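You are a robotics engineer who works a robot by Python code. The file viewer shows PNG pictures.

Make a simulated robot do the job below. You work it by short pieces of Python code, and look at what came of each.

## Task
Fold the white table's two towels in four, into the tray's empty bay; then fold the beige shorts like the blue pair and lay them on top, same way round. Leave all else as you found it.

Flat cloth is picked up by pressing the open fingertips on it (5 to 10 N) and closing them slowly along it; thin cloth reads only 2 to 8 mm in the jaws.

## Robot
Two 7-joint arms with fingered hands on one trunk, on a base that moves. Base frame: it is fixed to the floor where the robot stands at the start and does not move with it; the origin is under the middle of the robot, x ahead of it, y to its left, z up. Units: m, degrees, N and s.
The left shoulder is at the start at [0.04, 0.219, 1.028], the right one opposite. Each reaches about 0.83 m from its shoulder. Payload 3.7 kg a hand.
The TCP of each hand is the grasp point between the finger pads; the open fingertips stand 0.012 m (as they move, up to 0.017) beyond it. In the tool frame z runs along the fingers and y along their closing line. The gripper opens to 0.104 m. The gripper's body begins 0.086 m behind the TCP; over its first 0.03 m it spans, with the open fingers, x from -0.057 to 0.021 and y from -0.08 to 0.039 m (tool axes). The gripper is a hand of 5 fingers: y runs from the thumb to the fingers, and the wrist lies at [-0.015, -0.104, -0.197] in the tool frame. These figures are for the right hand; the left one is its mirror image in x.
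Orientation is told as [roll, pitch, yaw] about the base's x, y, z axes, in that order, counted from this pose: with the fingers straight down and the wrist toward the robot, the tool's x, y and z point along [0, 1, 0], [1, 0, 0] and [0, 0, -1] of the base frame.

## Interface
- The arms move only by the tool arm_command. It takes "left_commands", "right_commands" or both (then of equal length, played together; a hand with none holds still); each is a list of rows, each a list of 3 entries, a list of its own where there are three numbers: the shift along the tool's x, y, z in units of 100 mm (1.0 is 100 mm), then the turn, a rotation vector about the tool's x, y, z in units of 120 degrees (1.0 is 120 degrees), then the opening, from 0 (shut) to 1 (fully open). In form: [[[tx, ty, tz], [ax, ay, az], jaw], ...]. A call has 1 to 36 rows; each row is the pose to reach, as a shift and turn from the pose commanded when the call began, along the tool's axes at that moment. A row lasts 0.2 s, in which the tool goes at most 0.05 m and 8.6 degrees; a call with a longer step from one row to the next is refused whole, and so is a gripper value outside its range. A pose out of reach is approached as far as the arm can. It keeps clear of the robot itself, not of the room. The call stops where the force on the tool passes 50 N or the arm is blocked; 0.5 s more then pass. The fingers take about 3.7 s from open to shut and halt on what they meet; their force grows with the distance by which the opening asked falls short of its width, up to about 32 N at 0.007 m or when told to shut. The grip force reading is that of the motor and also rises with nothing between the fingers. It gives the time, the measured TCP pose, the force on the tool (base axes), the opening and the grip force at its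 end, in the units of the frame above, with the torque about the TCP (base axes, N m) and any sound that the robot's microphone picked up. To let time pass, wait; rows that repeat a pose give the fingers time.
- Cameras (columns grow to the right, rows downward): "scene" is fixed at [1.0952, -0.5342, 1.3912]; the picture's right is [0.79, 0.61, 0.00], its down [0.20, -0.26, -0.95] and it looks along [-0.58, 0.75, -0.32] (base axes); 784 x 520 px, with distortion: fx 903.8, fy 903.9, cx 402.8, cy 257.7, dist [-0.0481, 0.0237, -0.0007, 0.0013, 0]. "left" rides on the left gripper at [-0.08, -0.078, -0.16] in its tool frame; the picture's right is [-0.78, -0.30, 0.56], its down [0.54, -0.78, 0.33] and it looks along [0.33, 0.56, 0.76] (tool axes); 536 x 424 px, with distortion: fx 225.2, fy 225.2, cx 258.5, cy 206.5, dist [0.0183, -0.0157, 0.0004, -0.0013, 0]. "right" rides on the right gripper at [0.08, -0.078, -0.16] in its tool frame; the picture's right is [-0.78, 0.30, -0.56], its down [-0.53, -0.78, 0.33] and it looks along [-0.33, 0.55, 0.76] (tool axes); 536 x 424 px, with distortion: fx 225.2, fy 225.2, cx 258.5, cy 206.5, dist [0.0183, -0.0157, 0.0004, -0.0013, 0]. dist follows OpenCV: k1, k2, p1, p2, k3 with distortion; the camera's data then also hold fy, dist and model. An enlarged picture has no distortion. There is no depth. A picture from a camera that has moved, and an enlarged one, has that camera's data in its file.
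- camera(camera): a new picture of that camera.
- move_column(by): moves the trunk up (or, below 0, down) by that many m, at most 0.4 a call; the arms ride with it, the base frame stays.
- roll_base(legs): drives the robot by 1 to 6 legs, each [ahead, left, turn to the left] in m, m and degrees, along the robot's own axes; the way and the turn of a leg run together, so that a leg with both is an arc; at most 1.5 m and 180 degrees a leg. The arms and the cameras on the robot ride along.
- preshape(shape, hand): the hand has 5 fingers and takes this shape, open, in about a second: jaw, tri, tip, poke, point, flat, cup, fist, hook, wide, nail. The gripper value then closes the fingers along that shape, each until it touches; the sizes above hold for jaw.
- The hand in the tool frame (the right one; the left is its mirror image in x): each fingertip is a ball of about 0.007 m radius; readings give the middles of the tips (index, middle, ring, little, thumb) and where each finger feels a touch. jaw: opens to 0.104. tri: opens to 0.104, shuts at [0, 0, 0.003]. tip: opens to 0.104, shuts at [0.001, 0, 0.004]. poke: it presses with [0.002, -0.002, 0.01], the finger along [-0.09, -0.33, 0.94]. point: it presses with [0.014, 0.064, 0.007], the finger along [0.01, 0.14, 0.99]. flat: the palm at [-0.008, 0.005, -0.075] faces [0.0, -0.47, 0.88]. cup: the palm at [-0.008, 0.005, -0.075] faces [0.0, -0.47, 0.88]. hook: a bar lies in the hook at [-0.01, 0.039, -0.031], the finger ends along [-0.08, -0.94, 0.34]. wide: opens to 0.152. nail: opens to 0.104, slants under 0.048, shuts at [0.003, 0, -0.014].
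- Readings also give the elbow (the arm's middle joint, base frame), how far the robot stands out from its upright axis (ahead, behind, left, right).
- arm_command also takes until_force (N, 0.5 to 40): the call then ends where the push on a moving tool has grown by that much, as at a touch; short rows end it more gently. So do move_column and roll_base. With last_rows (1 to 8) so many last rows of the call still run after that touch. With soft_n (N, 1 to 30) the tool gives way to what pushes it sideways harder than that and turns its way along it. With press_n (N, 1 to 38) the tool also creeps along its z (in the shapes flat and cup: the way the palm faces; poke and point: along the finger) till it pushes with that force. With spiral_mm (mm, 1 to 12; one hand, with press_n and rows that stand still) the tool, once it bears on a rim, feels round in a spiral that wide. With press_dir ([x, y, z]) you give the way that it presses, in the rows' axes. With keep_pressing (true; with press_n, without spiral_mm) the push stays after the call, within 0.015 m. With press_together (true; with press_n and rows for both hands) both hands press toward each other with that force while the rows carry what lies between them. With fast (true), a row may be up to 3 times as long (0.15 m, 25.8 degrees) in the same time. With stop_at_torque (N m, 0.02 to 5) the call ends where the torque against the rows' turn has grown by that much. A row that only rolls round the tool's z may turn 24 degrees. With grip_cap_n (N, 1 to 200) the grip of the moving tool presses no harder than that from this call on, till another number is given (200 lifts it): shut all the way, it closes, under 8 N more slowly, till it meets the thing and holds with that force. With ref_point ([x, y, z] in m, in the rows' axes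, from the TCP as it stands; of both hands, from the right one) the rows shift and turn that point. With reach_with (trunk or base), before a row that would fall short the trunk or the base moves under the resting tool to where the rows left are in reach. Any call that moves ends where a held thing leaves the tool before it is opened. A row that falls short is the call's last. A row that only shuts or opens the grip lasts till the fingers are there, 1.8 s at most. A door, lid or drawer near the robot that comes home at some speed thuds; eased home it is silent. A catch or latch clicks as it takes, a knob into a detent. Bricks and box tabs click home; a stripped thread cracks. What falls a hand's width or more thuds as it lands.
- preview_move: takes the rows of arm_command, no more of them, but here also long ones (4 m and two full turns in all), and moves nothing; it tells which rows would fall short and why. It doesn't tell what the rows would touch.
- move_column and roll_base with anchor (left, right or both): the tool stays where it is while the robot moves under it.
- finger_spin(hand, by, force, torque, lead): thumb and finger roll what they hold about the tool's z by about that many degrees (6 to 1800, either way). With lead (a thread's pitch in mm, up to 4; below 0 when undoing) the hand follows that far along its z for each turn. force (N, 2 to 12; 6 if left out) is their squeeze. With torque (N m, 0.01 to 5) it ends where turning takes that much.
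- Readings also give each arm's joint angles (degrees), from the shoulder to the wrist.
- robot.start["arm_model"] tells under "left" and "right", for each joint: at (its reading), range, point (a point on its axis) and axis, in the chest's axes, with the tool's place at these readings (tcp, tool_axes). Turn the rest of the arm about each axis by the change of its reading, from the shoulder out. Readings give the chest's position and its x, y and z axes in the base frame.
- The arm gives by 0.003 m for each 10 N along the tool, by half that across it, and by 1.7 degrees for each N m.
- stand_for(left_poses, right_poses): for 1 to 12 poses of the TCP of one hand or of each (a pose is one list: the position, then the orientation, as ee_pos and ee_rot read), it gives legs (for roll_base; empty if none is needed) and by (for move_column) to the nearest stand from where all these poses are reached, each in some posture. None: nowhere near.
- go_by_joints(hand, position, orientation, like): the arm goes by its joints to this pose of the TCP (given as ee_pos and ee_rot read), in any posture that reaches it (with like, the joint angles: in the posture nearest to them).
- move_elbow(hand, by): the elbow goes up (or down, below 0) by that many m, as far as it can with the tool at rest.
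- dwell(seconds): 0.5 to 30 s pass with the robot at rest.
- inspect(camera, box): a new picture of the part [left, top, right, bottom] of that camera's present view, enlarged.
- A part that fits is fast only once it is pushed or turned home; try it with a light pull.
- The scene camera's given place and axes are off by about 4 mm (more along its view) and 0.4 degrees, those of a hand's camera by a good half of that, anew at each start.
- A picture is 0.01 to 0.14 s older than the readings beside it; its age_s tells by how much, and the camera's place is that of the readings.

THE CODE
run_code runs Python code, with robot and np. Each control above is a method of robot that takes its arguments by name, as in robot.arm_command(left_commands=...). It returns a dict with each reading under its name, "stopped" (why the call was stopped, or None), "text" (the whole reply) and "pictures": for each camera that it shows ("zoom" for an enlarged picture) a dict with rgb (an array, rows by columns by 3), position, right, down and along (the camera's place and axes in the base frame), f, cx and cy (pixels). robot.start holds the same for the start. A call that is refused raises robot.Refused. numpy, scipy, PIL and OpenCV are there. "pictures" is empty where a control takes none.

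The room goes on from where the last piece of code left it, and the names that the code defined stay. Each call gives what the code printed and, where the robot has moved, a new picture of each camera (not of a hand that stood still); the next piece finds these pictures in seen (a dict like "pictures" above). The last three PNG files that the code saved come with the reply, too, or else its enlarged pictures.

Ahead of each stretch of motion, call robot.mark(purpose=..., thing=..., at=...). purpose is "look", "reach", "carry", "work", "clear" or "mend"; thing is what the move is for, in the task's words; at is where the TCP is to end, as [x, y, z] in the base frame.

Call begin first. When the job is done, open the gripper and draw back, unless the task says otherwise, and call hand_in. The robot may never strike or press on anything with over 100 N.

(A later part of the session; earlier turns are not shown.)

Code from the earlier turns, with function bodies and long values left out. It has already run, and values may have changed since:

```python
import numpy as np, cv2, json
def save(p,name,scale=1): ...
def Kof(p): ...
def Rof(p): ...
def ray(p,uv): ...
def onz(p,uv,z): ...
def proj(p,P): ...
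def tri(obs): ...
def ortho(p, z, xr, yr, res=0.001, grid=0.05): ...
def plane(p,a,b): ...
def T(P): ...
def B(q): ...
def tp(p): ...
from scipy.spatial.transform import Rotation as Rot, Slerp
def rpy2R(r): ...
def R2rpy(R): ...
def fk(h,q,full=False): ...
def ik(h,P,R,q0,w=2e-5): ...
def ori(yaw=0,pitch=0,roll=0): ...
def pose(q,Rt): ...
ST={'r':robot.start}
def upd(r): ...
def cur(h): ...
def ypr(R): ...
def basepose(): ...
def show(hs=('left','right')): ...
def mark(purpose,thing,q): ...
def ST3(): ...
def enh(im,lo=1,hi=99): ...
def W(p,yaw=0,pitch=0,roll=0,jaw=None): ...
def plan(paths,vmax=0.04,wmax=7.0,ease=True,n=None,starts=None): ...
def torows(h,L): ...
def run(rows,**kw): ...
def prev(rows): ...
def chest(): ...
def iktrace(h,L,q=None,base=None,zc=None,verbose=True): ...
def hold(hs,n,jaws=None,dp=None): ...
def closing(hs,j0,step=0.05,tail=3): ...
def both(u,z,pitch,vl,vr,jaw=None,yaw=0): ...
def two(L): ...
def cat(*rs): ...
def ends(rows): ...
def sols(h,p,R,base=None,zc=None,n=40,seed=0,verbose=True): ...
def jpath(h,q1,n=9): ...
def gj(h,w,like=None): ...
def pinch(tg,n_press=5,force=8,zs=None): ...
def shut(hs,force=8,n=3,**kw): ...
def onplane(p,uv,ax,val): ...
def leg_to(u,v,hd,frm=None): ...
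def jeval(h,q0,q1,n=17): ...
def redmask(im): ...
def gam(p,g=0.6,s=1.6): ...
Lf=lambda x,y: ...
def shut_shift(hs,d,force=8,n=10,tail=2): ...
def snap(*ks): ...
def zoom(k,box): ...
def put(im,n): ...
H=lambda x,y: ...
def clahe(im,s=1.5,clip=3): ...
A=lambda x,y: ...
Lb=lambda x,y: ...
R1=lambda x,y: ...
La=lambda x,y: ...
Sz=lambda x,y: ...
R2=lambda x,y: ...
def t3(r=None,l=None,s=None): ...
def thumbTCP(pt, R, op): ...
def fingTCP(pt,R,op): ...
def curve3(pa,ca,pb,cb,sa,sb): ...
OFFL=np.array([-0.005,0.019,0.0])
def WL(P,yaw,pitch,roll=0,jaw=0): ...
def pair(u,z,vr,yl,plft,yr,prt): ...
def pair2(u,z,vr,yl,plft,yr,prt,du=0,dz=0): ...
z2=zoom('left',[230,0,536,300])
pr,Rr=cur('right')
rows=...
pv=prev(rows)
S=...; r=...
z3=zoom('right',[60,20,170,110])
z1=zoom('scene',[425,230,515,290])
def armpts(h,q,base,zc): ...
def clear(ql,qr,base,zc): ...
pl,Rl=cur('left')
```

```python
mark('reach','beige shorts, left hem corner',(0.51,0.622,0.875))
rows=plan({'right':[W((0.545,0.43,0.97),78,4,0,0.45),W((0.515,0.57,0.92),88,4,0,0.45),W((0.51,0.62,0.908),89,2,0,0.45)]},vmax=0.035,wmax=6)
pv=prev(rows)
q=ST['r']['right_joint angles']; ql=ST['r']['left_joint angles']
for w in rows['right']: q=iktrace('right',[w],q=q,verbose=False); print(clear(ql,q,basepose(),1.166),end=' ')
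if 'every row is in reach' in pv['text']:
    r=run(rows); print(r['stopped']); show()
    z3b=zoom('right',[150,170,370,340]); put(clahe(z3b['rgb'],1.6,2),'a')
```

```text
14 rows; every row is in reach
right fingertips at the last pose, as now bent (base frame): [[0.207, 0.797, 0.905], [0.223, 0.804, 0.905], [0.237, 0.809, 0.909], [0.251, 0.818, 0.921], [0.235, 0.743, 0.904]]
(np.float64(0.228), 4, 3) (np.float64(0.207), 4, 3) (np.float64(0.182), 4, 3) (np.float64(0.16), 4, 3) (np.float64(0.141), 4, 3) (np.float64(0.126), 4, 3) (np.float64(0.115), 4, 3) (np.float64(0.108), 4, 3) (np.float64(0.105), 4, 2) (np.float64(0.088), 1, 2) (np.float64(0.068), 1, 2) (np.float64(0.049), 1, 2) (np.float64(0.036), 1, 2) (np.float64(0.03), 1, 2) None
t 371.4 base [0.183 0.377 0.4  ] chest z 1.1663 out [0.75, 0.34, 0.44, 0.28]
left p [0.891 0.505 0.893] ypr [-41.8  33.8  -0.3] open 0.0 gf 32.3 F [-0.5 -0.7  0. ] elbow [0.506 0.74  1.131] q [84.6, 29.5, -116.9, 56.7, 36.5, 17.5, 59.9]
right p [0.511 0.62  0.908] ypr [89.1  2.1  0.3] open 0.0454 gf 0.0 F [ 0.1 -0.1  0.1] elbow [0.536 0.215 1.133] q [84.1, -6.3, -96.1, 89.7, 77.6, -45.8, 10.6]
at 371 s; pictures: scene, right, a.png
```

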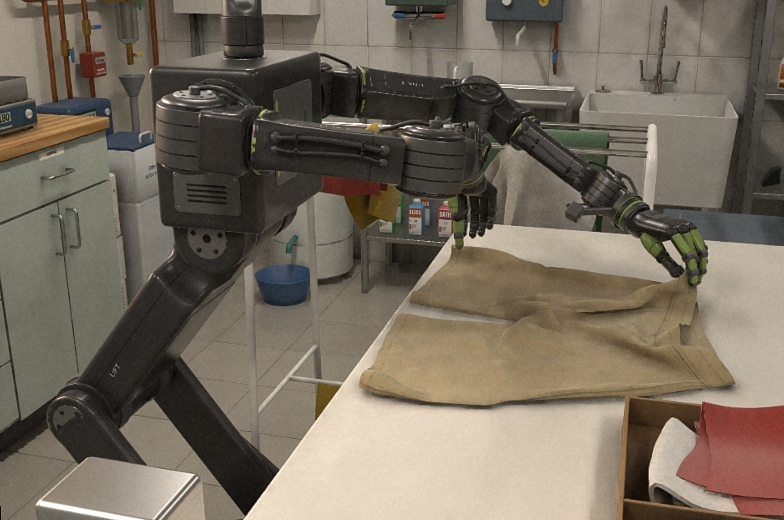

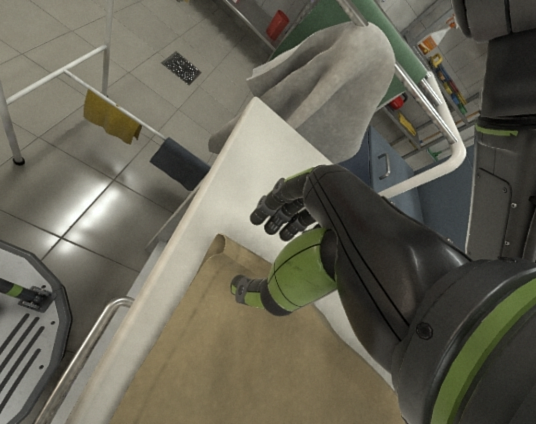

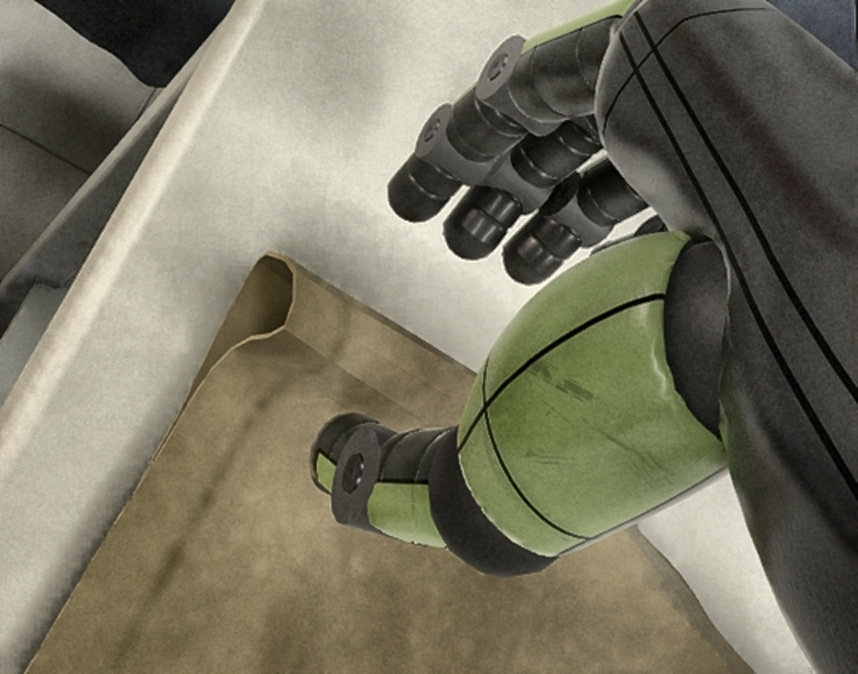

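```python
c1,e=tri([(z3b,np.array((270,253))/1.6),(z3,np.array((245,126))/1.5)]); c2,e2=tri([(z3b,np.array((292,275))/1.6),(z3,np.array((262,180))/1.5)]); print(c1,e,c2,e2)
tg=np.array([c1[0]+0.024,c1[1]-0.008,0.874]); print(tg)
if abs(tg[1]-0.622)<0.012 and abs(tg[0]-0.51)<0.012:
    rows=plan({'right':[W(tg+[0,0,0.012],89,1,0,0.45),W(tg,89,0,0,0.45)]},vmax=0.012)
    r=run(rows); show(('right',))
    r=run(hold(('right',),2,jaws=[0,0])); show(('right',)); print(r['right_fingertips'])
    z3c=zoom('right',[150,170,370,340]); put(clahe(z3c['rgb'],1.6,2),'a')
```

```text
[0.488 0.631 0.879] [0.0019798859417946243, 0.001979885941794702] [0.494 0.632 0.869] [0.002105091610532495, 0.002105091610532513]
[0.512 0.623 0.874]
t 372.7 base [0.183 0.377 0.4  ] chest z 1.1658 out [0.75, 0.34, 0.44, 0.28]
right p [0.511 0.623 0.874] ypr [88.9 -0.1 -0.1] open 0.0454 gf 0.1 F [ 0.5  0.1 -0.5] elbow [0.527 0.224 1.089] q [75.8, -8.0, -93.2, 86.1, 71.3, -51.2, 7.6]
t 375.2 base [0.183 0.377 0.4  ] chest z 1.1655 out [0.75, 0.34, 0.44, 0.28]
right p [0.512 0.623 0.875] ypr [88.9 -0.1 -0.1] open 0.0 gf 31.8 F [ 0.4 -0.1  0.3] elbow [0.527 0.224 1.089] q [75.9, -8.0, -93.2, 86.0, 71.4, -51.2, 7.5]
[[0.0063, 0.0051, 0.0052], [-0.0111, 0.0024, 0.0037], [-0.0266, -0.0001, -0.0002], [-0.0422, 0.0008, -0.0119], [-0.0002, -0.0051, 0.0034]]
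at 375 s; pictures: scene, right, a.png
```

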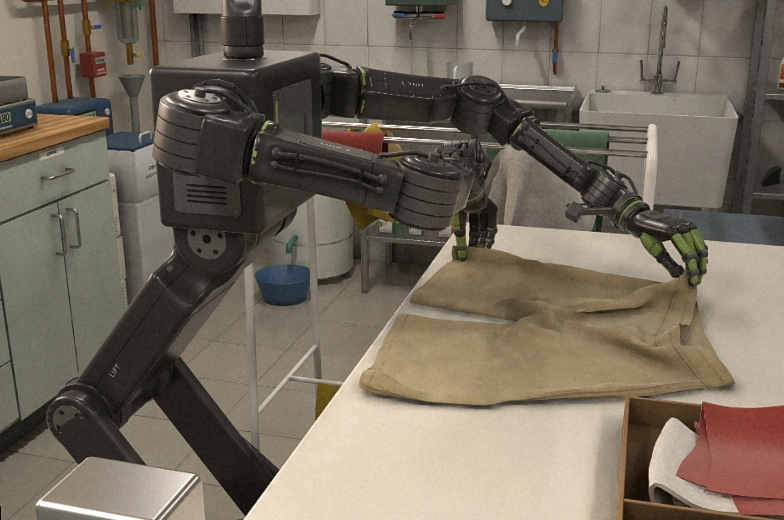

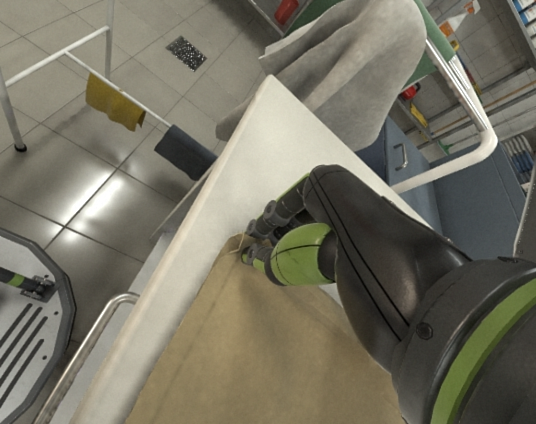

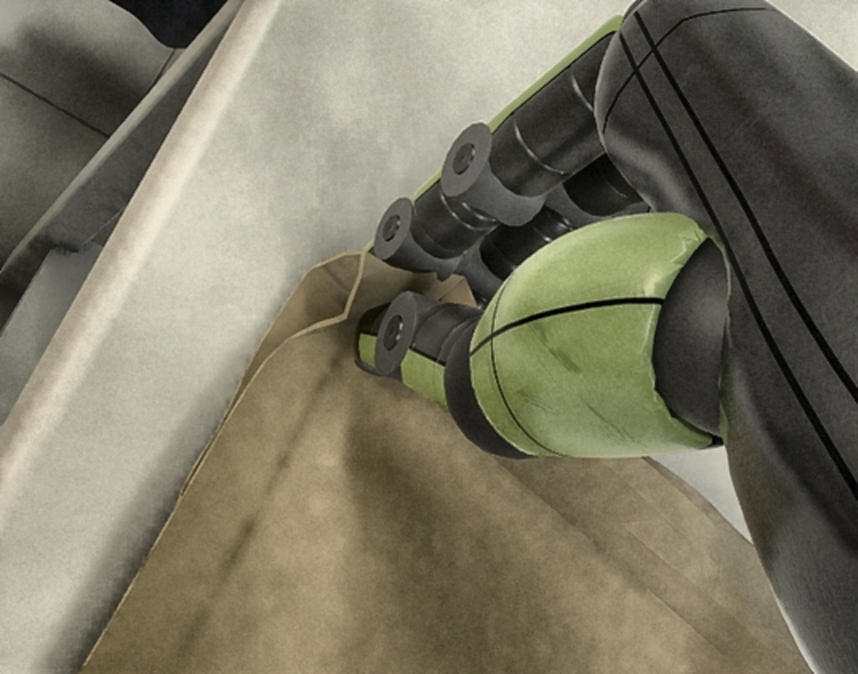

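```python
pl,Rl=cur('left'); print(pl+Rl@OFFL)
Lw=[WL((0.902,0.478,0.925),-41,32),WL((0.903,0.455,0.96),-39,30),WL((0.903,0.42,0.987),-36,28)]
Rw=[W((0.512,0.59,0.945),89,6,0,0),W((0.511,0.52,1.05),88,15,0,0),W((0.510,0.42,1.13),87,22,0,0)]
rows=plan({'left':Lw,'right':Rw},vmax=0.028,wmax=5)
print([round(float(np.linalg.norm(a[0]+a[1]@OFFL-b[0])),3) for a,b in zip(rows['left'],rows['right'])])
pv=prev(rows)
q=ST['r']['right_joint angles']; ql=ST['r']['left_joint angles']
for w,wl in zip(rows['right'],rows['left']):
    q=iktrace('right',[w],q=q,verbose=False); ql=iktrace('left',[wl],q=ql,verbose=False); print(float(clear(ql,q,basepose(),1.166)[0]),end=' ')
if 'every row is in reach' in pv['text']:
    mark('work','beige shorts, fold leg on leg',(0.508,0.085,0.885))
    r=run(rows); print(r['stopped']); show()
    z1=zoom('scene',[330,100,770,440]); put(clahe(z1['rgb'],1.5,2),'b')
    if not r['stopped'] and r['right_finger_force']>20 and r['left_finger_force']>20:
        r=upd(robot.roll_base(legs=[leg_to(0.183,0.237,0.4)])); print(r['stopped']); show()
        z1=zoom('scene',[330,100,770,440]); put(clahe(z1['rgb'],1.5,2),'c')
```

```text
[0.9   0.49  0.904]
[0.41, 0.409, 0.407, 0.406, 0.405, 0.405, 0.406, 0.407, 0.408, 0.41, 0.412, 0.415, 0.417, 0.418]
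14 rows; every row is in reach
left fingertips at the last pose, as now bent (base frame): [[0.671, 0.738, 0.987], [0.645, 0.762, 0.974], [0.661, 0.776, 0.982], [0.66, 0.791, 0.995], [0.658, 0.742, 0.987]]
right fingertips at the last pose, as now bent (base frame): [[0.293, 0.591, 1.127], [0.311, 0.594, 1.127], [0.327, 0.597, 1.13], [0.342, 0.599, 1.141], [0.303, 0.584, 1.125]]
0.047 0.043 0.041 0.042 0.046 0.053 0.063 0.074 0.082 0.09 0.099 0.109 0.117 0.122 None
t 378.5 base [0.183 0.377 0.4  ] chest z 1.167 out [0.75, 0.34, 0.4, 0.47]
left p [0.892 0.432 0.978] ypr [-36.2  27.9   0.3] open 0.0 gf 31.7 F [-1.9 -0.2  0.2] elbow [0.521 0.698 1.221] q [102.6, 21.1, -128.1, 67.3, 41.6, -0.3, 74.1]
right p [0.51  0.418 1.129] ypr [87.2 21.9  0.1] open 0.0 gf 32.1 F [ 1.7  0.  -1.9] elbow [ 0.487 -0.019  1.156] q [85.3, 37.5, -61.4, 124.4, 100.5, -54.4, 1.5]
None
t 381.3 base [0.184 0.241 0.1  ] chest z 1.167 out [0.75, 0.34, 0.4, 0.48]
left p [0.892 0.292 0.978] ypr [-36.3  27.9   0.3] open 0.0 gf 31.9 F [-1.7 -0.8  0.6] elbow [0.521 0.557 1.221] q [102.6, 21.1, -128.1, 67.4, 41.6, -0.4, 74.0]
right p [0.51  0.278 1.129] ypr [86.9 22.1 -0.1] open 0.0 gf 31.9 F [ 2.2  0.4 -2. ] elbow [ 0.487 -0.161  1.156] q [85.4, 37.8, -61.4, 124.9, 99.9, -54.0, 2.3]
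at 381 s; pictures: scene, right, left, b.png, c.png
```

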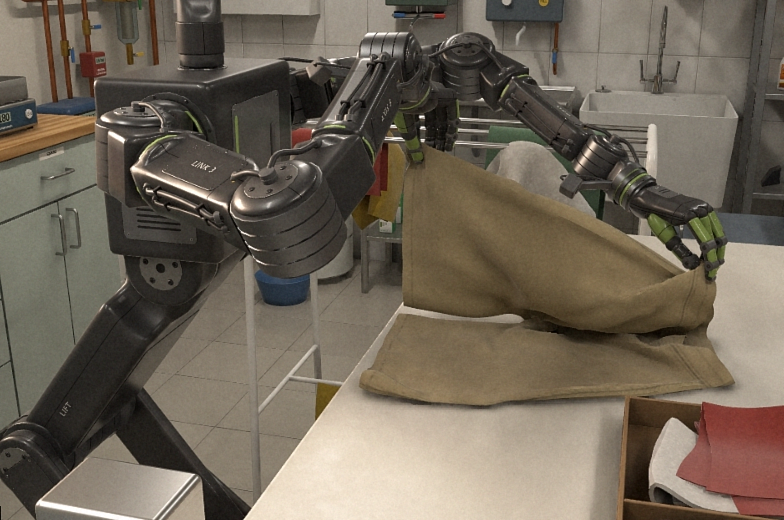

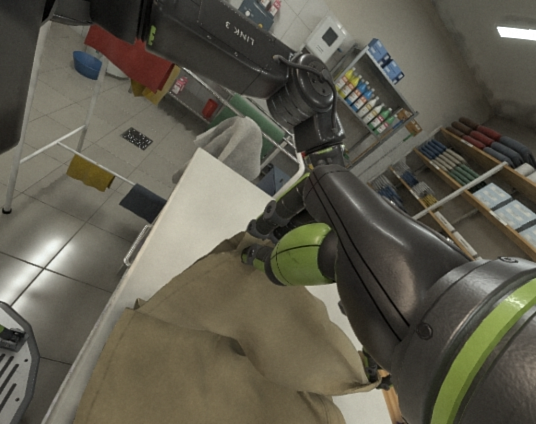

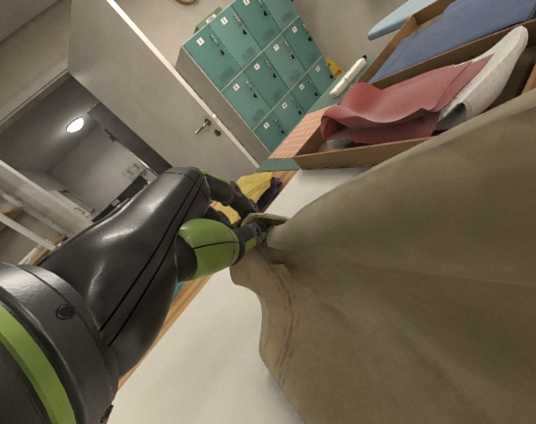

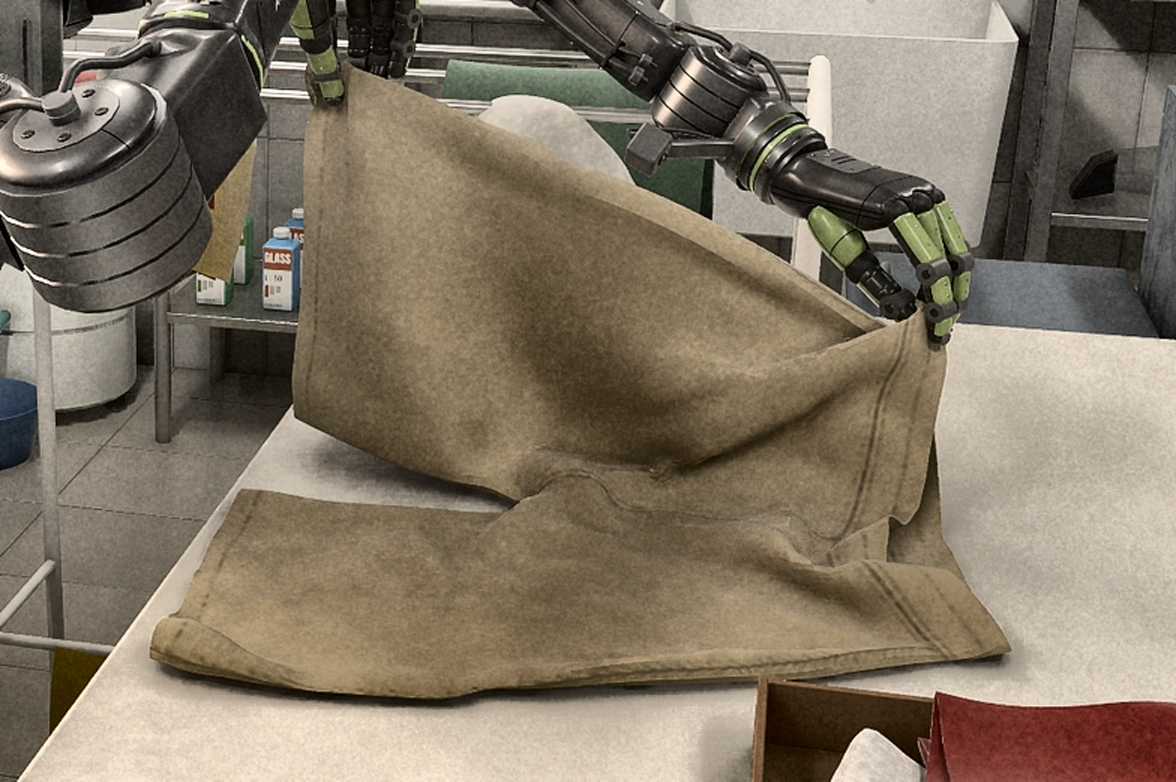

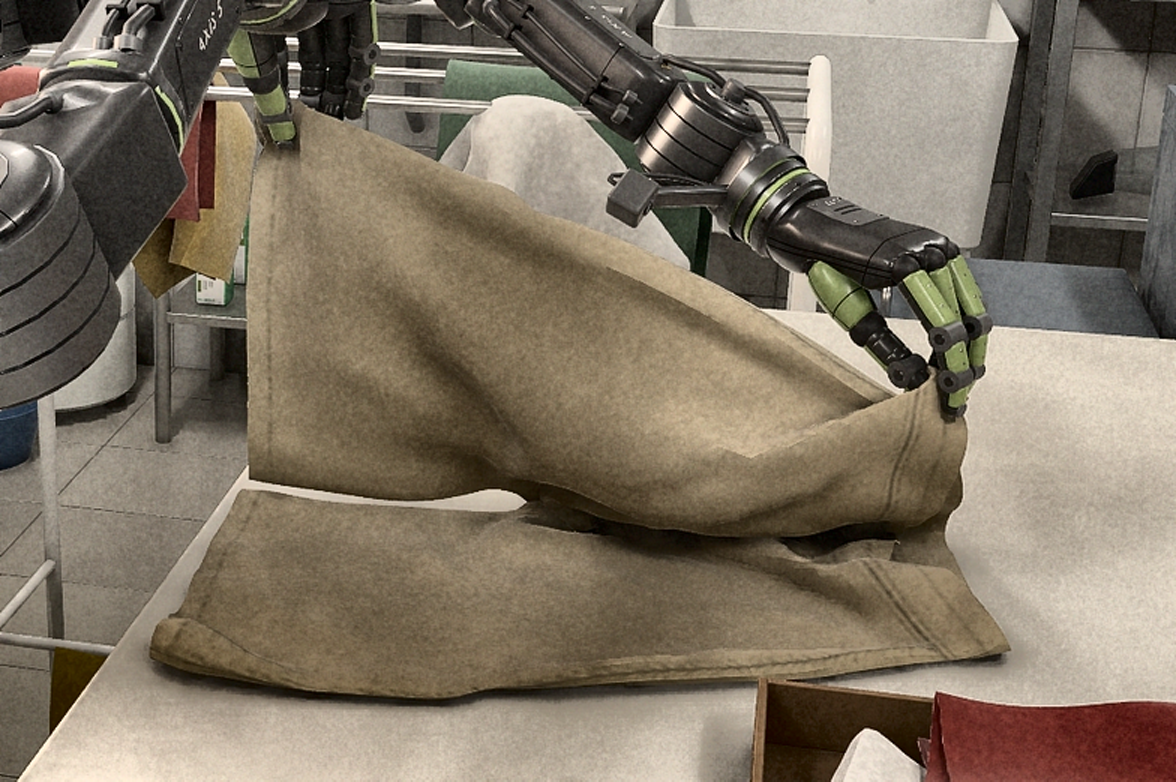

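```python
Lw=[WL((0.904,0.268,0.978),-34,28),WL((0.905,0.245,0.957),-31,27),WL((0.906,0.215,0.925),-27,26),WL((0.907,0.198,0.903),-24,25),WL((0.907,0.193,0.895),-23,25)]
Rw=[W((0.509,0.272,1.095),87,23,0,0),W((0.508,0.228,1.04),87,26,0,0),W((0.507,0.15,0.962),88,30,0,0),W((0.506,0.092,0.905),88,32,0,0),W((0.506,0.074,0.89),88,32,0,0)]
rows=plan({'left':Lw,'right':Rw},vmax=0.022,wmax=5)
print([round(float(np.linalg.norm(a[0]+a[1]@OFFL-b[0])),3) for a,b in zip(rows['left'],rows['right'])])
pv=prev(rows)
for h in rows: iktrace(h,rows[h][::5]+rows[h][-1:])
if 'every row is in reach' in pv['text']:
    r=run(rows); print(r['stopped']); show()
    z1=zoom('scene',[330,230,770,440]); put(clahe(z1['rgb'],1.6,2),'b')
    S=snap(); put(np.hstack([ortho(S[c],0.872,(0.42,1.0),(-0.02,0.45),0.001) for c in ('scene','right')]),'c')
```

```text
[0.416, 0.413, 0.411, 0.409, 0.407, 0.406, 0.405, 0.404, 0.404, 0.405, 0.406, 0.407, 0.409, 0.412, 0.415, 0.417, 0.418]
17 rows; every row is in reach
left fingertips at the last pose, as now bent (base frame): [[0.766, 0.535, 0.895], [0.731, 0.551, 0.885], [0.746, 0.569, 0.89], [0.743, 0.584, 0.904], [0.751, 0.536, 0.895]]
right fingertips at the last pose, as now bent (base frame): [[0.425, 0.274, 0.888], [0.443, 0.277, 0.888], [0.46, 0.279, 0.89], [0.476, 0.28, 0.901], [0.435, 0.267, 0.885]]
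left [0.892 0.289 0.976] [-36.  28.   0.] err 0.000 [ 102.   21. -127.   67.   41.   -1.   74.] elb [0.52 0.56 1.22]
left [0.893 0.257 0.948] [-31.  27.  -0.] err 0.000 [  95.   18. -118.   66.   35.  -12.   76.] elb [0.53 0.54 1.18]
left [0.893 0.228 0.918] [-27.  26.  -0.] err 0.000 [  89.   13. -114.   63.   30.  -19.   80.] elb [0.54 0.51 1.16]
left [0.893 0.206 0.89 ] [-23.  25.  -0.] err 0.000 [  85.    8. -113.   58.   28.  -24.   82.] elb [0.54 0.48 1.13]
left [0.893 0.204 0.887] [-23.  25.  -0.] err 0.000 [  85.    8. -113.   57.   27.  -24.   83.] elb [0.54 0.48 1.13]
right [0.51  0.277 1.121] [87. 22. -0.] err 0.000 [ 84.  38. -62. 126.  99. -53.   2.] elb [ 0.49 -0.16  1.15]
right [0.508 0.226 1.038] [87. 26.  0.] err 0.000 [ 67.  53. -63. 132. 100. -43. -16.] elb [ 0.42 -0.22  1.09]
right [0.507 0.152 0.964] [88. 30.  0.] err 0.000 [ 45.  67. -57. 128. 120. -41. -55.] elb [ 0.34 -0.27  1.08]
right [0.506 0.08  0.895] [88. 32. -0.] err 0.000 [ 28.  74. -52. 117. 140. -46. -88.] elb [ 0.29 -0.28  1.08]
right [0.506 0.074 0.89 ] [88. 32. -0.] err 0.000 [ 27.  75. -52. 116. 141. -46. -90.] elb [ 0.29 -0.28  1.08]
None
t 387.3 base [0.184 0.241 0.1  ] chest z 1.1669 out [0.75, 0.34, 0.32, 0.6]
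left p [0.892 0.204 0.888] ypr [-23.1  25.1  -0. ] open 0.0 gf 32.4 F [-1.3 -0.3  0.8] elbow [0.538 0.485 1.124] q [83.2, 8.2, -108.8, 57.5, 27.7, -25.0, 78.2]
right p [0.506 0.074 0.89 ] ypr [87.9 32.   0. ] open 0.0 gf 31.4 F [ 1.4  0.7 -0.5] elbow [ 0.282 -0.282  1.085] q [27.1, 74.6, -51.8, 116.1, 141.0, -46.6, -90.3]
at 387 s; pictures: scene, right, left, b.png, c.png
```

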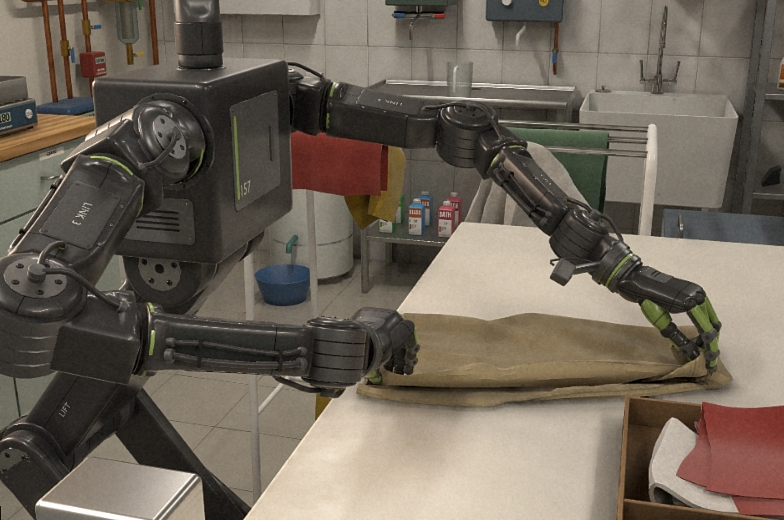

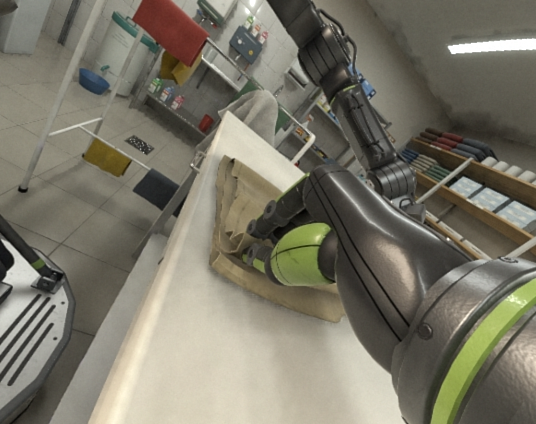

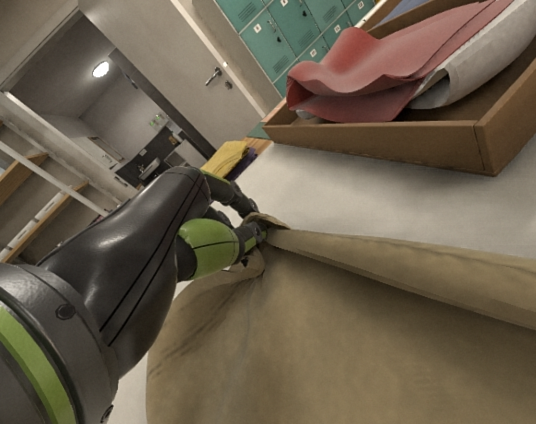

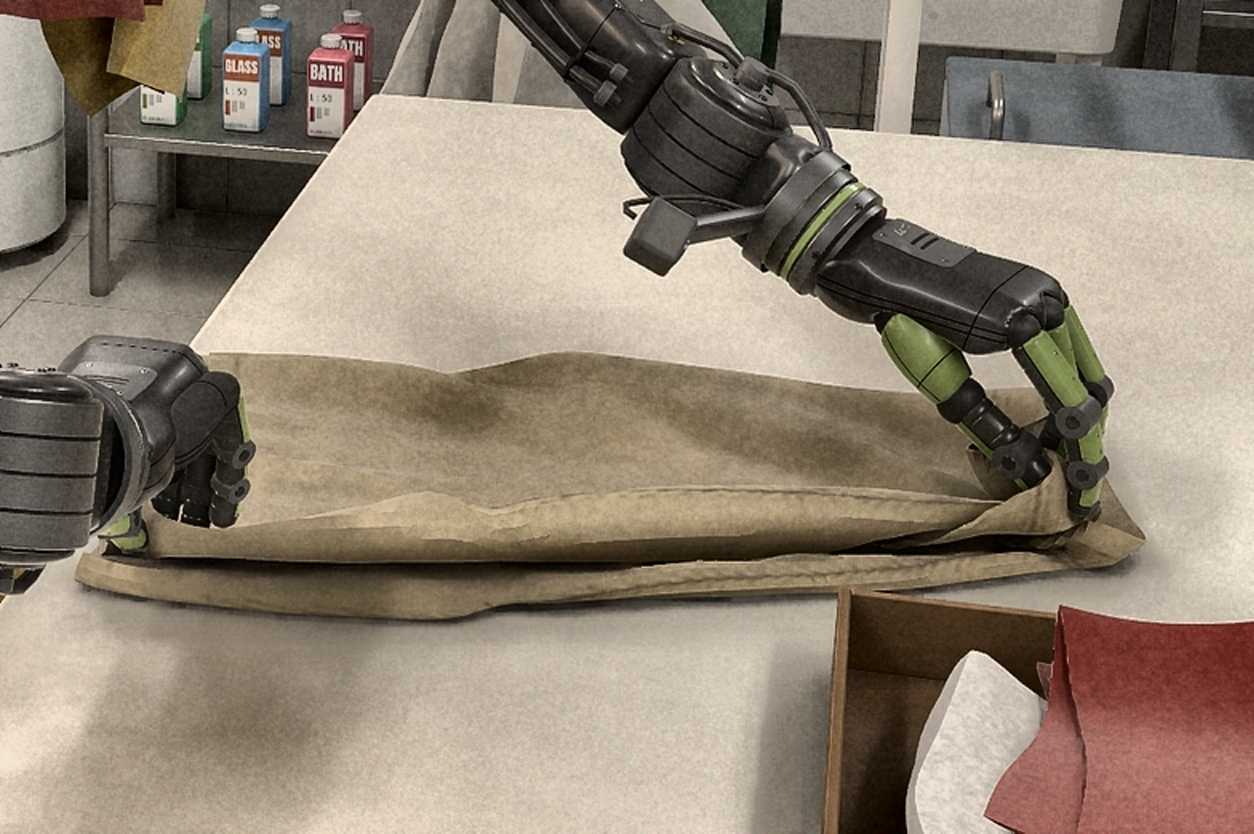

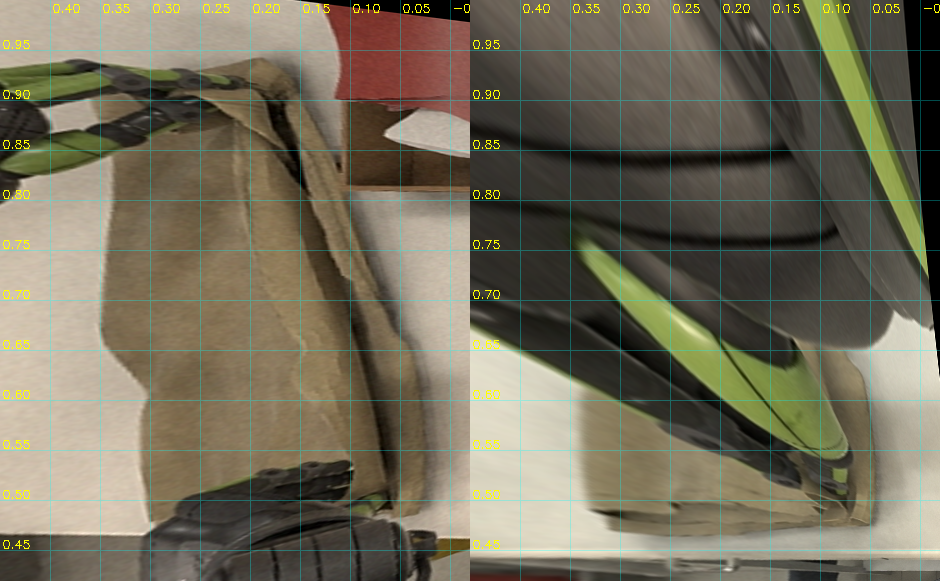

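```python
pl,Rl=cur('left'); pr,Rr=cur('right')
rows=plan({'left':[(pl+[-0.002,-0.01,0.0],Rl,0)],'right':[(pr+[0.004,-0.016,0.0],Rr,0)]},vmax=0.008)
r=run(rows)
mark('clear','beige shorts, folded leg on leg',(0.55,0.04,0.97))
r=run(hold(('left','right'),1,jaws=[0.4])); show()
pl,Rl=cur('left'); pr,Rr=cur('right')
rows=plan({'left':[(pl+[0.004,-0.008,0.025],Rl,0.4),W((0.88,0.21,0.96),-20,20,0,0.5),W((0.80,0.30,1.02),-15,10,0,0.6)],
           'right':[(pr+[0,-0.012,0.022],Rr,0.4),W((0.52,0.03,0.96),80,24,0,0.5),W((0.60,0.03,1.02),45,10,0,0.6)]},vmax=0.025,wmax=6)
pv=prev(rows)
if 'every row is in reach' in pv['text']:
    r=run(rows); print(r['stopped']); show()
    z1=zoom('scene',[330,260,770,440]); put(clahe(z1['rgb'],1.6,2),'b')
    S=snap(); put(np.hstack([ortho(S[c],0.872,(0.42,1.0),(-0.02,0.42),0.001) for c in ('scene','left','right')]),'c')
```

```text
t 390.6 base [0.184 0.241 0.1  ] chest z 1.1669 out [0.76, 0.34, 0.31, 0.6]
left p [0.891 0.194 0.889] ypr [-23.   25.1  -0.1] open 0.0445 gf 13.0 F [ 0.1 -1.   2.6] elbow [0.538 0.478 1.123] q [83.0, 6.9, -108.4, 56.6, 27.9, -25.6, 78.1]
right p [0.509 0.06  0.89 ] ypr [87.8 31.9  0.1] open 0.0424 gf 0.0 F [ 0.  -0.2 -0.6] elbow [ 0.28  -0.284  1.089] q [26.3, 75.6, -50.7, 114.2, 142.9, -48.9, -92.3]
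11 rows; every row is in reach
left fingertips at the last pose, as now bent (base frame): [[0.644, 0.59, 1.02], [0.641, 0.607, 1.02], [0.637, 0.623, 1.024], [0.634, 0.637, 1.036], [0.588, 0.588, 1.012]]
right fingertips at the last pose, as now bent (base frame): [[0.544, 0.293, 1.022], [0.56, 0.287, 1.023], [0.575, 0.282, 1.026], [0.589, 0.276, 1.038], [0.529, 0.239, 1.012]]
None
t 393.4 base [0.184 0.241 0.1  ] chest z 1.1663 out [0.68, 0.34, 0.42, 0.6]
left p [0.8   0.3   1.019] ypr [-15.   10.1   0.1] open 0.0617 gf 0.1 F [ 0.4 -0.6  0.3] elbow [0.5   0.582 1.264] q [111.0, 26.1, -114.9, 90.6, 65.5, -46.1, 65.6]
right p [0.601 0.03  1.021] ypr [45.1 10.2 -0.2] open 0.0614 gf 0.0 F [-0.1 -0.5 -0.2] elbow [ 0.316 -0.282  1.121] q [54.6, 74.1, -43.3, 128.3, 85.4, -58.3, 6.1]
at 393 s; pictures: scene, right, left, b.png, c.png
```

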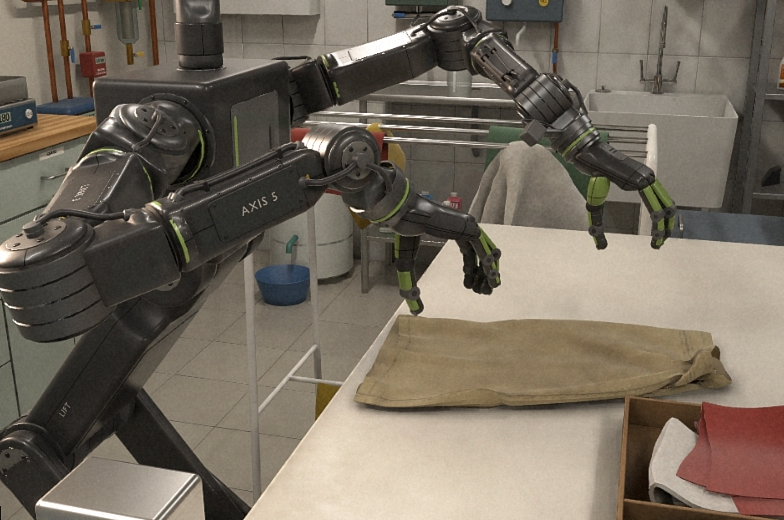

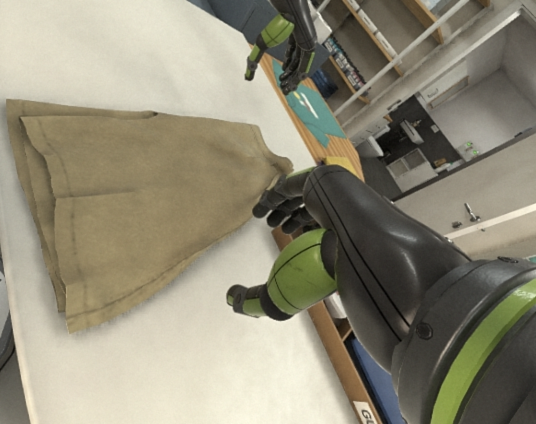

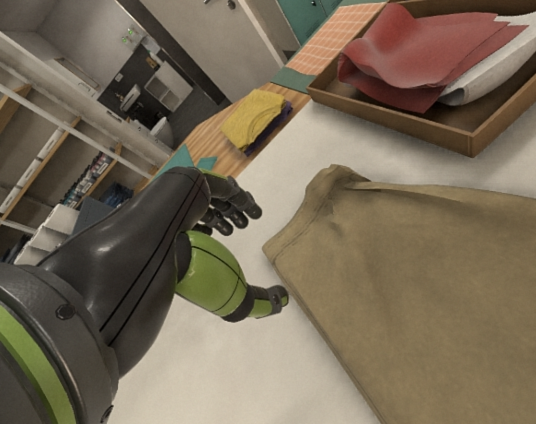

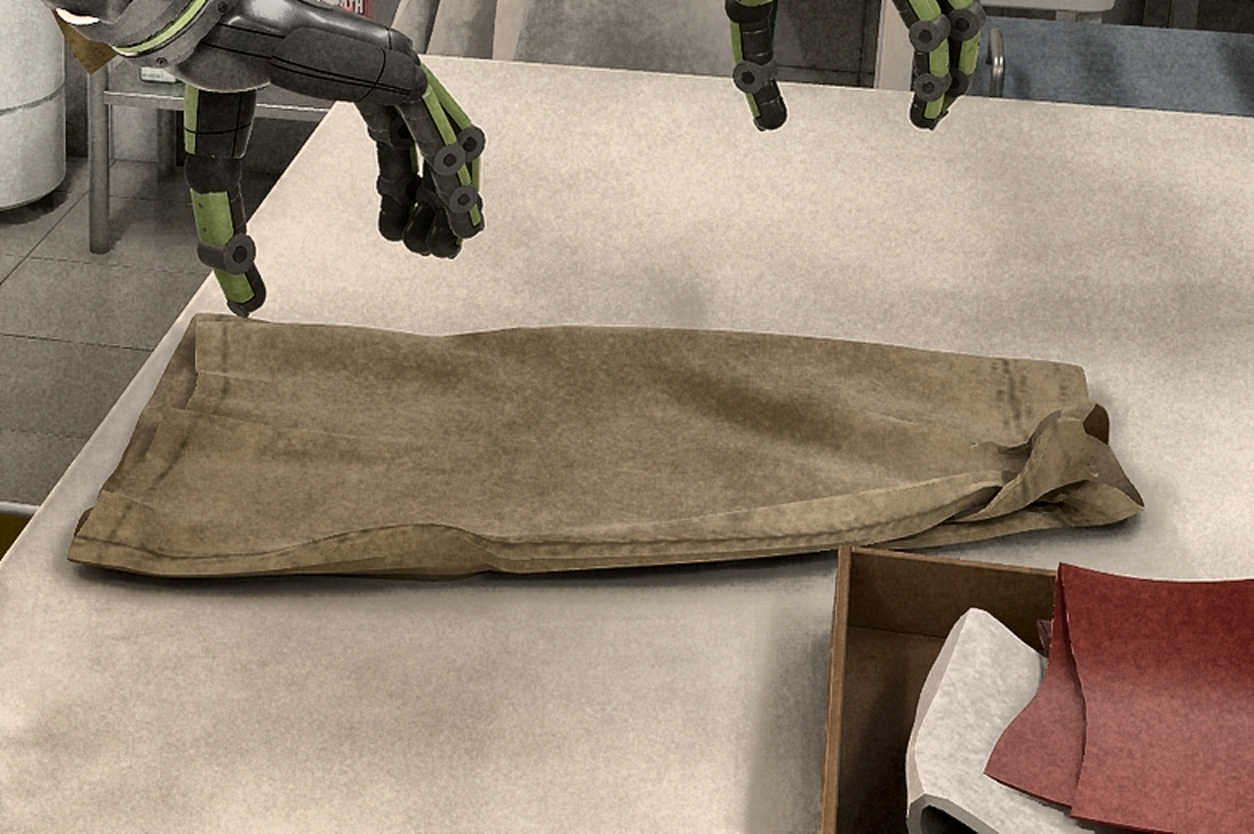

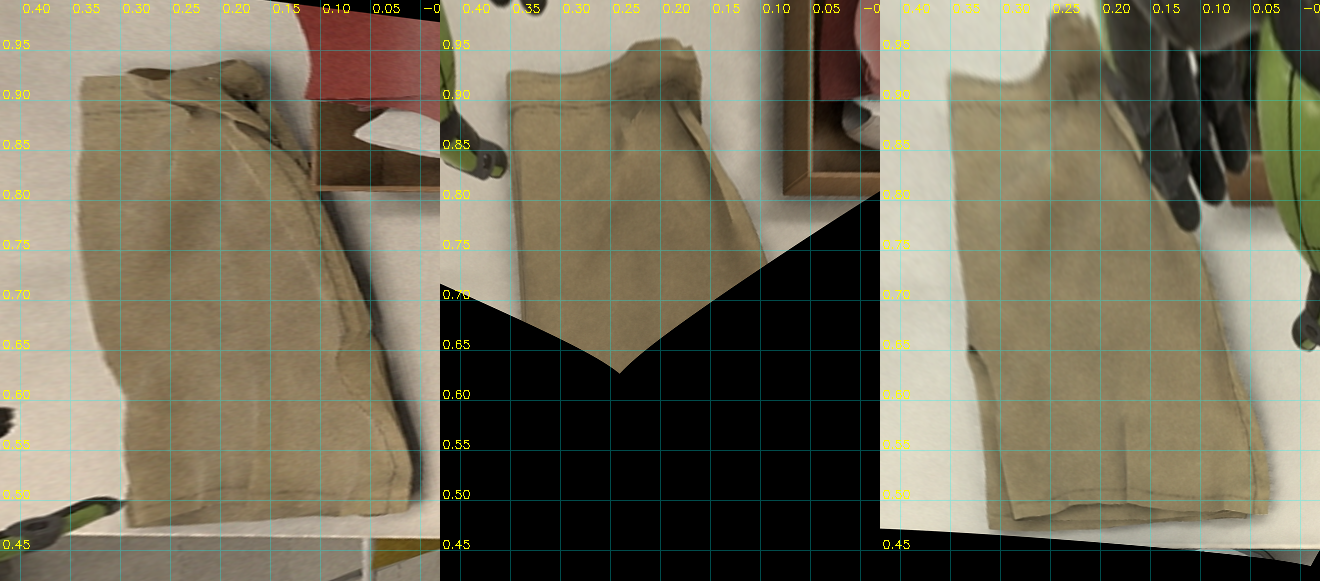

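```python
z1=zoom('scene',[640,315,750,400]); z2=zoom('left',[255,145,405,270]); z3=zoom('right',[220,110,320,210])
put(clahe(z1['rgb'],1.5,3),'a'); put(clahe(z2['rgb'],1.8,3),'b'); put(clahe(z3['rgb'],1.4,3),'c')
```

```text
at 393 s; pictures: a.png, b.png, c.png
```

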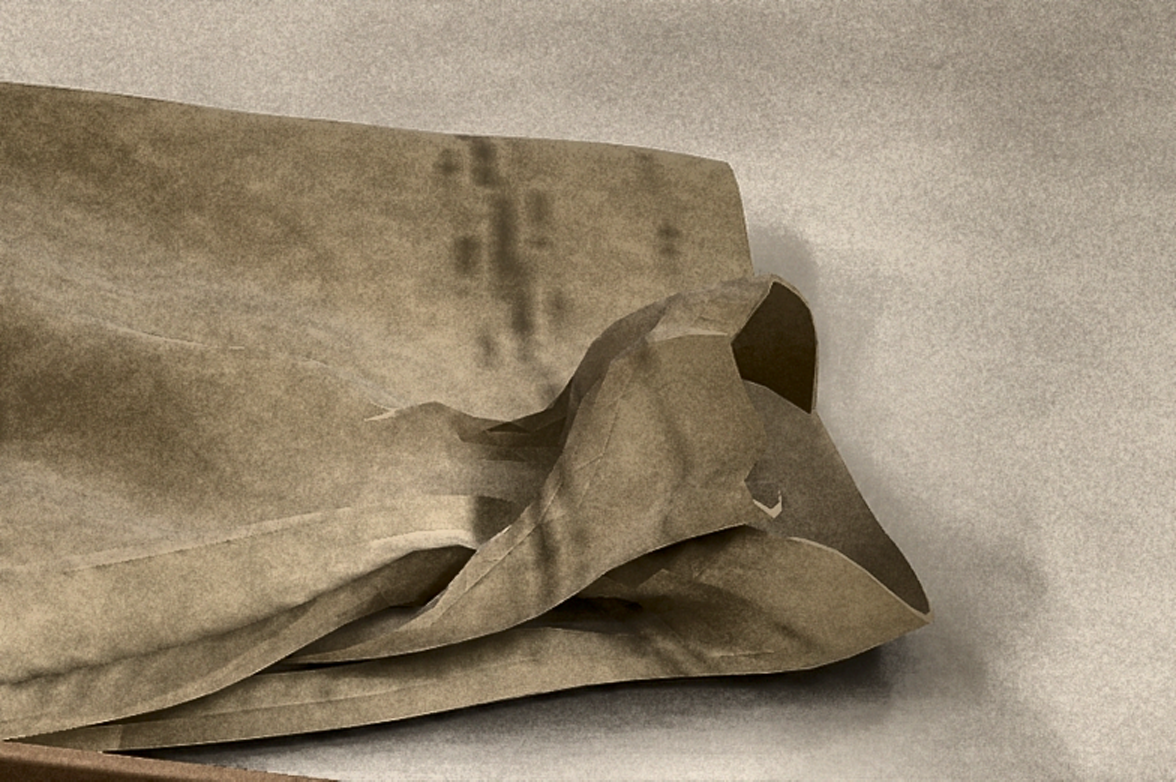

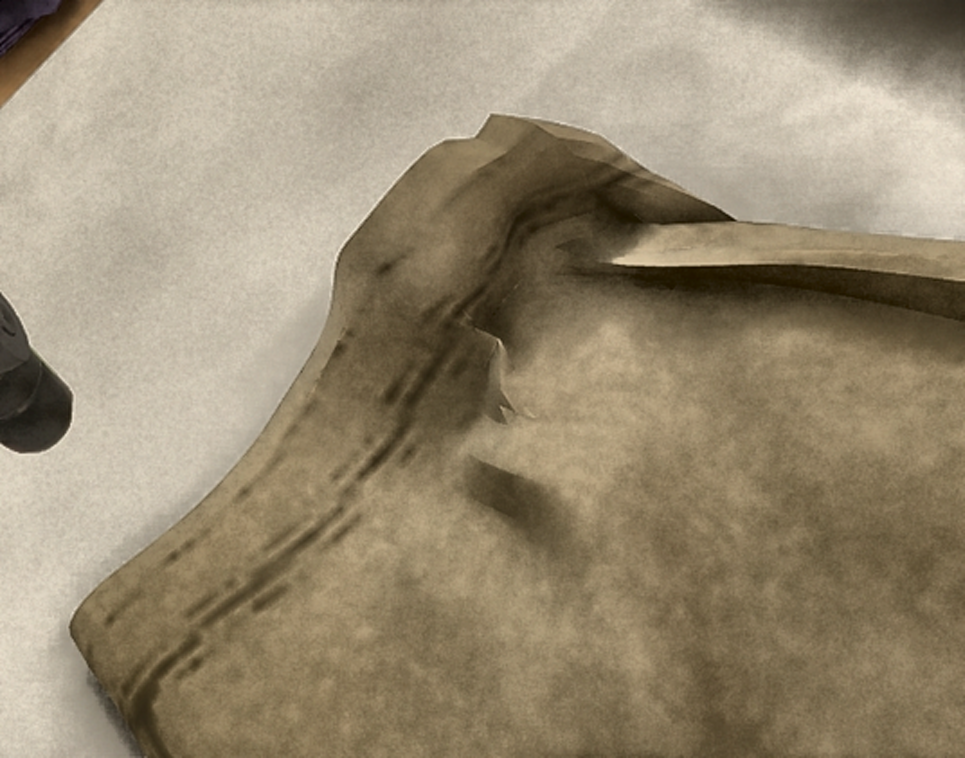

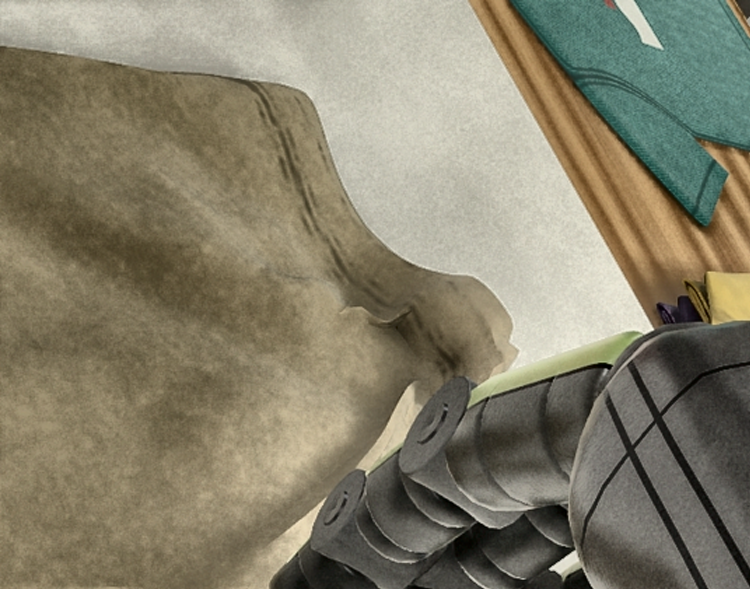

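```python
for h,v,yw in (('left',-0.205,-12),('right',-0.395,12)):
    for zc in (1.12,1.17,1.22):
        best=None
        for pt in (50,58,66,75):
            for u in np.arange(1.10,1.0,-0.005):
                c=np.array([0.21,-0.3,zc]); q0=[85,10,-100,20,20,-20,70] if h=='left' else [85,10,-80,20,20,-20,60]
                q,e=ik(h,np.array([u,v,1.09])-c,ori(yw,pt),q0)
                if e<0.001 and q[3]>8: print(h,zc,pt,round(u,3),q.round(),(fk(h,q,True)[2][3]+c).round(2)); break
S=snap('scene')
for uv in [(38,503),(88,458),(201,473),(150,520)]: print(uv,onz(S['scene'],uv,1.06).round(3),onz(S['scene'],uv,1.03).round(3))
```

```text
left 1.12 50 1.065 [  95.    3. -111.   19.   37.   -3.   74.] [ 0.57 -0.09  1.14]
left 1.12 58 1.07 [ 82.   0. -45.  18.  -4.  -0.  49.] [ 0.57 -0.1   1.09]
left 1.12 66 1.07 [ 81.  -1. -45.  13.  37.  12.   7.] [ 0.56 -0.1   1.09]
left 1.12 75 1.055 [  88.    5. -117.   25.  -56.  -36.  170.] [ 0.57 -0.07  1.1 ]
left 1.17 50 1.065 [ 86.   2. -83.  17.  12.  -3.  70.] [ 0.57 -0.09  1.15]
left 1.17 58 1.065 [  87.    4. -107.   21.  -57.  -15.  162.] [ 0.57 -0.08  1.15]
left 1.17 66 1.06 [  86.    4. -116.   22.  -56.  -27.  170.] [ 0.57 -0.08  1.14]
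left 1.17 75 1.045 [  83.    5. -118.   26.  -56.  -41.  170.] [ 0.56 -0.07  1.13]
left 1.22 50 1.06 [ 77.   1. -53.  18.  -5.  -1.  56.] [ 0.56 -0.09  1.16]
left 1.22 58 1.06 [  81.    2. -104.   18.  -69.  -18.  170.] [ 0.56 -0.09  1.17]
left 1.22 66 1.05 [  80.    4. -112.   22.  -63.  -31.  170.] [ 0.56 -0.08  1.16]
left 1.22 75 1.035 [ 74.   5. -99.  23. -76. -41. 170.] [ 0.55 -0.07  1.13]
right 1.12 50 1.065 [ 93.   3. -98.  19.  47.  -5.  51.] [ 0.57 -0.52  1.13]
right 1.12 58 1.07 [ 83.  -0. -44.  17.   0.  -0.  43.] [ 0.57 -0.5   1.09]
right 1.12 66 1.07 [ 81.  -2. -39.  13.  30.  12.   8.] [ 0.56 -0.5   1.09]
right 1.12 75 1.06 [ 76.  -1. -39.  17.  36.  23.   1.] [ 0.56 -0.5   1.06]
right 1.17 50 1.065 [ 85.   2. -79.  17.  19.  -3.  59.] [ 0.57 -0.51  1.15]
right 1.17 58 1.065 [ 75.  -1. -29.  21.   0.   2.  28.] [ 0.56 -0.5   1.11]
right 1.17 66 1.06 [ 71.  -1. -27.  22.  21.  12.   4.] [ 0.56 -0.5   1.09]
right 1.17 75 1.05 [ 70.  -1. -38.  19.  36.  26.  -1.] [ 0.55 -0.51  1.08]
right 1.22 50 1.06 [ 77.   0. -51.  17.   1.  -2.  49.] [ 0.56 -0.51  1.16]
right 1.22 58 1.06 [ 73.  -2. -34.  16.  22.   9.   9.] [ 0.56 -0.5   1.14]
right 1.22 66 1.05 [ 67.  -1. -32.  22.  28.  17.   1.] [ 0.55 -0.51  1.11]
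right 1.22 75 1.035 [ 64.   0. -38.  22.  36.  30.  -2.] [ 0.54 -0.51  1.1 ]
(38, 503) [ 0.448 -0.51   1.06 ] [ 0.416 -0.473  1.03 ]
(88, 458) [ 0.448 -0.454  1.06 ] [ 0.417 -0.412  1.03 ]
(201, 473) [ 0.532 -0.451  1.06 ] [ 0.508 -0.408  1.03 ]
(150, 520) [ 0.526 -0.508  1.06 ] [ 0.501 -0.47   1.03 ]
at 393 s; pictures: none, as the robot has not moved
```

```python
tl=np.array([0.698,0.305,0.880]); tr=np.array([0.698,0.114,0.879])
mark('reach','beige shorts, cross-fold line',(0.698,0.21,0.88))
rows=plan({'left':[W(tl+[0.02,0,0.085],-9,4,0,0.88),W(tl+[0,0,0.04],-8,0,0,0.88)],'right':[W(tr+[-0.02,-0.02,0.085],22,4,0,0.88),W(tr+[0,0,0.04],14,0,0,0.88)]},vmax=0.025,wmax=6)
for h in rows: rows[h]=[(p,R,0.88) for p,R,j in rows[h]]
pv=prev(rows)
if 'every row is in reach' in pv['text']:
    r=run(rows); print(r['stopped']); show()
    S=snap(); ims=[]
    for c in ('scene','left','right'):
        im=ortho(S[c],0.872,(0.55,0.85),(0.02,0.40),0.0009)
        for h in ('left','right'):
            p,R=cur(h)
            for t in r[h+'_fingertips']:
                q=p+R@np.array(t); cv2.circle(im,(int((0.40-q[1])/0.0009),int((0.85-q[0])/0.0009)),7,(255,0,0),1)
        ims.append(im)
    put(np.hstack(ims),'c')
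```

```text
8 rows; every row is in reach
left fingertips at the last pose, as now bent (base frame): [[0.558, 0.56, 0.916], [0.554, 0.576, 0.916], [0.549, 0.593, 0.92], [0.548, 0.608, 0.932], [0.483, 0.545, 0.917]]
right fingertips at the last pose, as now bent (base frame): [[0.622, 0.408, 0.914], [0.632, 0.395, 0.915], [0.642, 0.381, 0.918], [0.653, 0.37, 0.93], [0.564, 0.357, 0.915]]
None
t 396.2 base [0.184 0.241 0.1  ] chest z 1.1677 out [0.59, 0.34, 0.42, 0.48]
left p [0.698 0.304 0.921] ypr [-7.8 -0.1  0.1] open 0.0922 gf 0.0 F [ 0.1 -0.5  0.5] elbow [0.505 0.587 1.238] q [105.8, 27.1, -118.8, 107.5, 56.5, -57.3, 87.6]
right p [0.697 0.114 0.918] ypr [14.3 -0.  -0.1] open 0.0906 gf 0.0 F [ 0.6 -0.2 -0.1] elbow [ 0.449 -0.169  1.041] q [58.1, 39.4, -59.4, 111.1, 42.7, -80.7, 46.3]
at 396 s; pictures: scene, right, left, c.png
```

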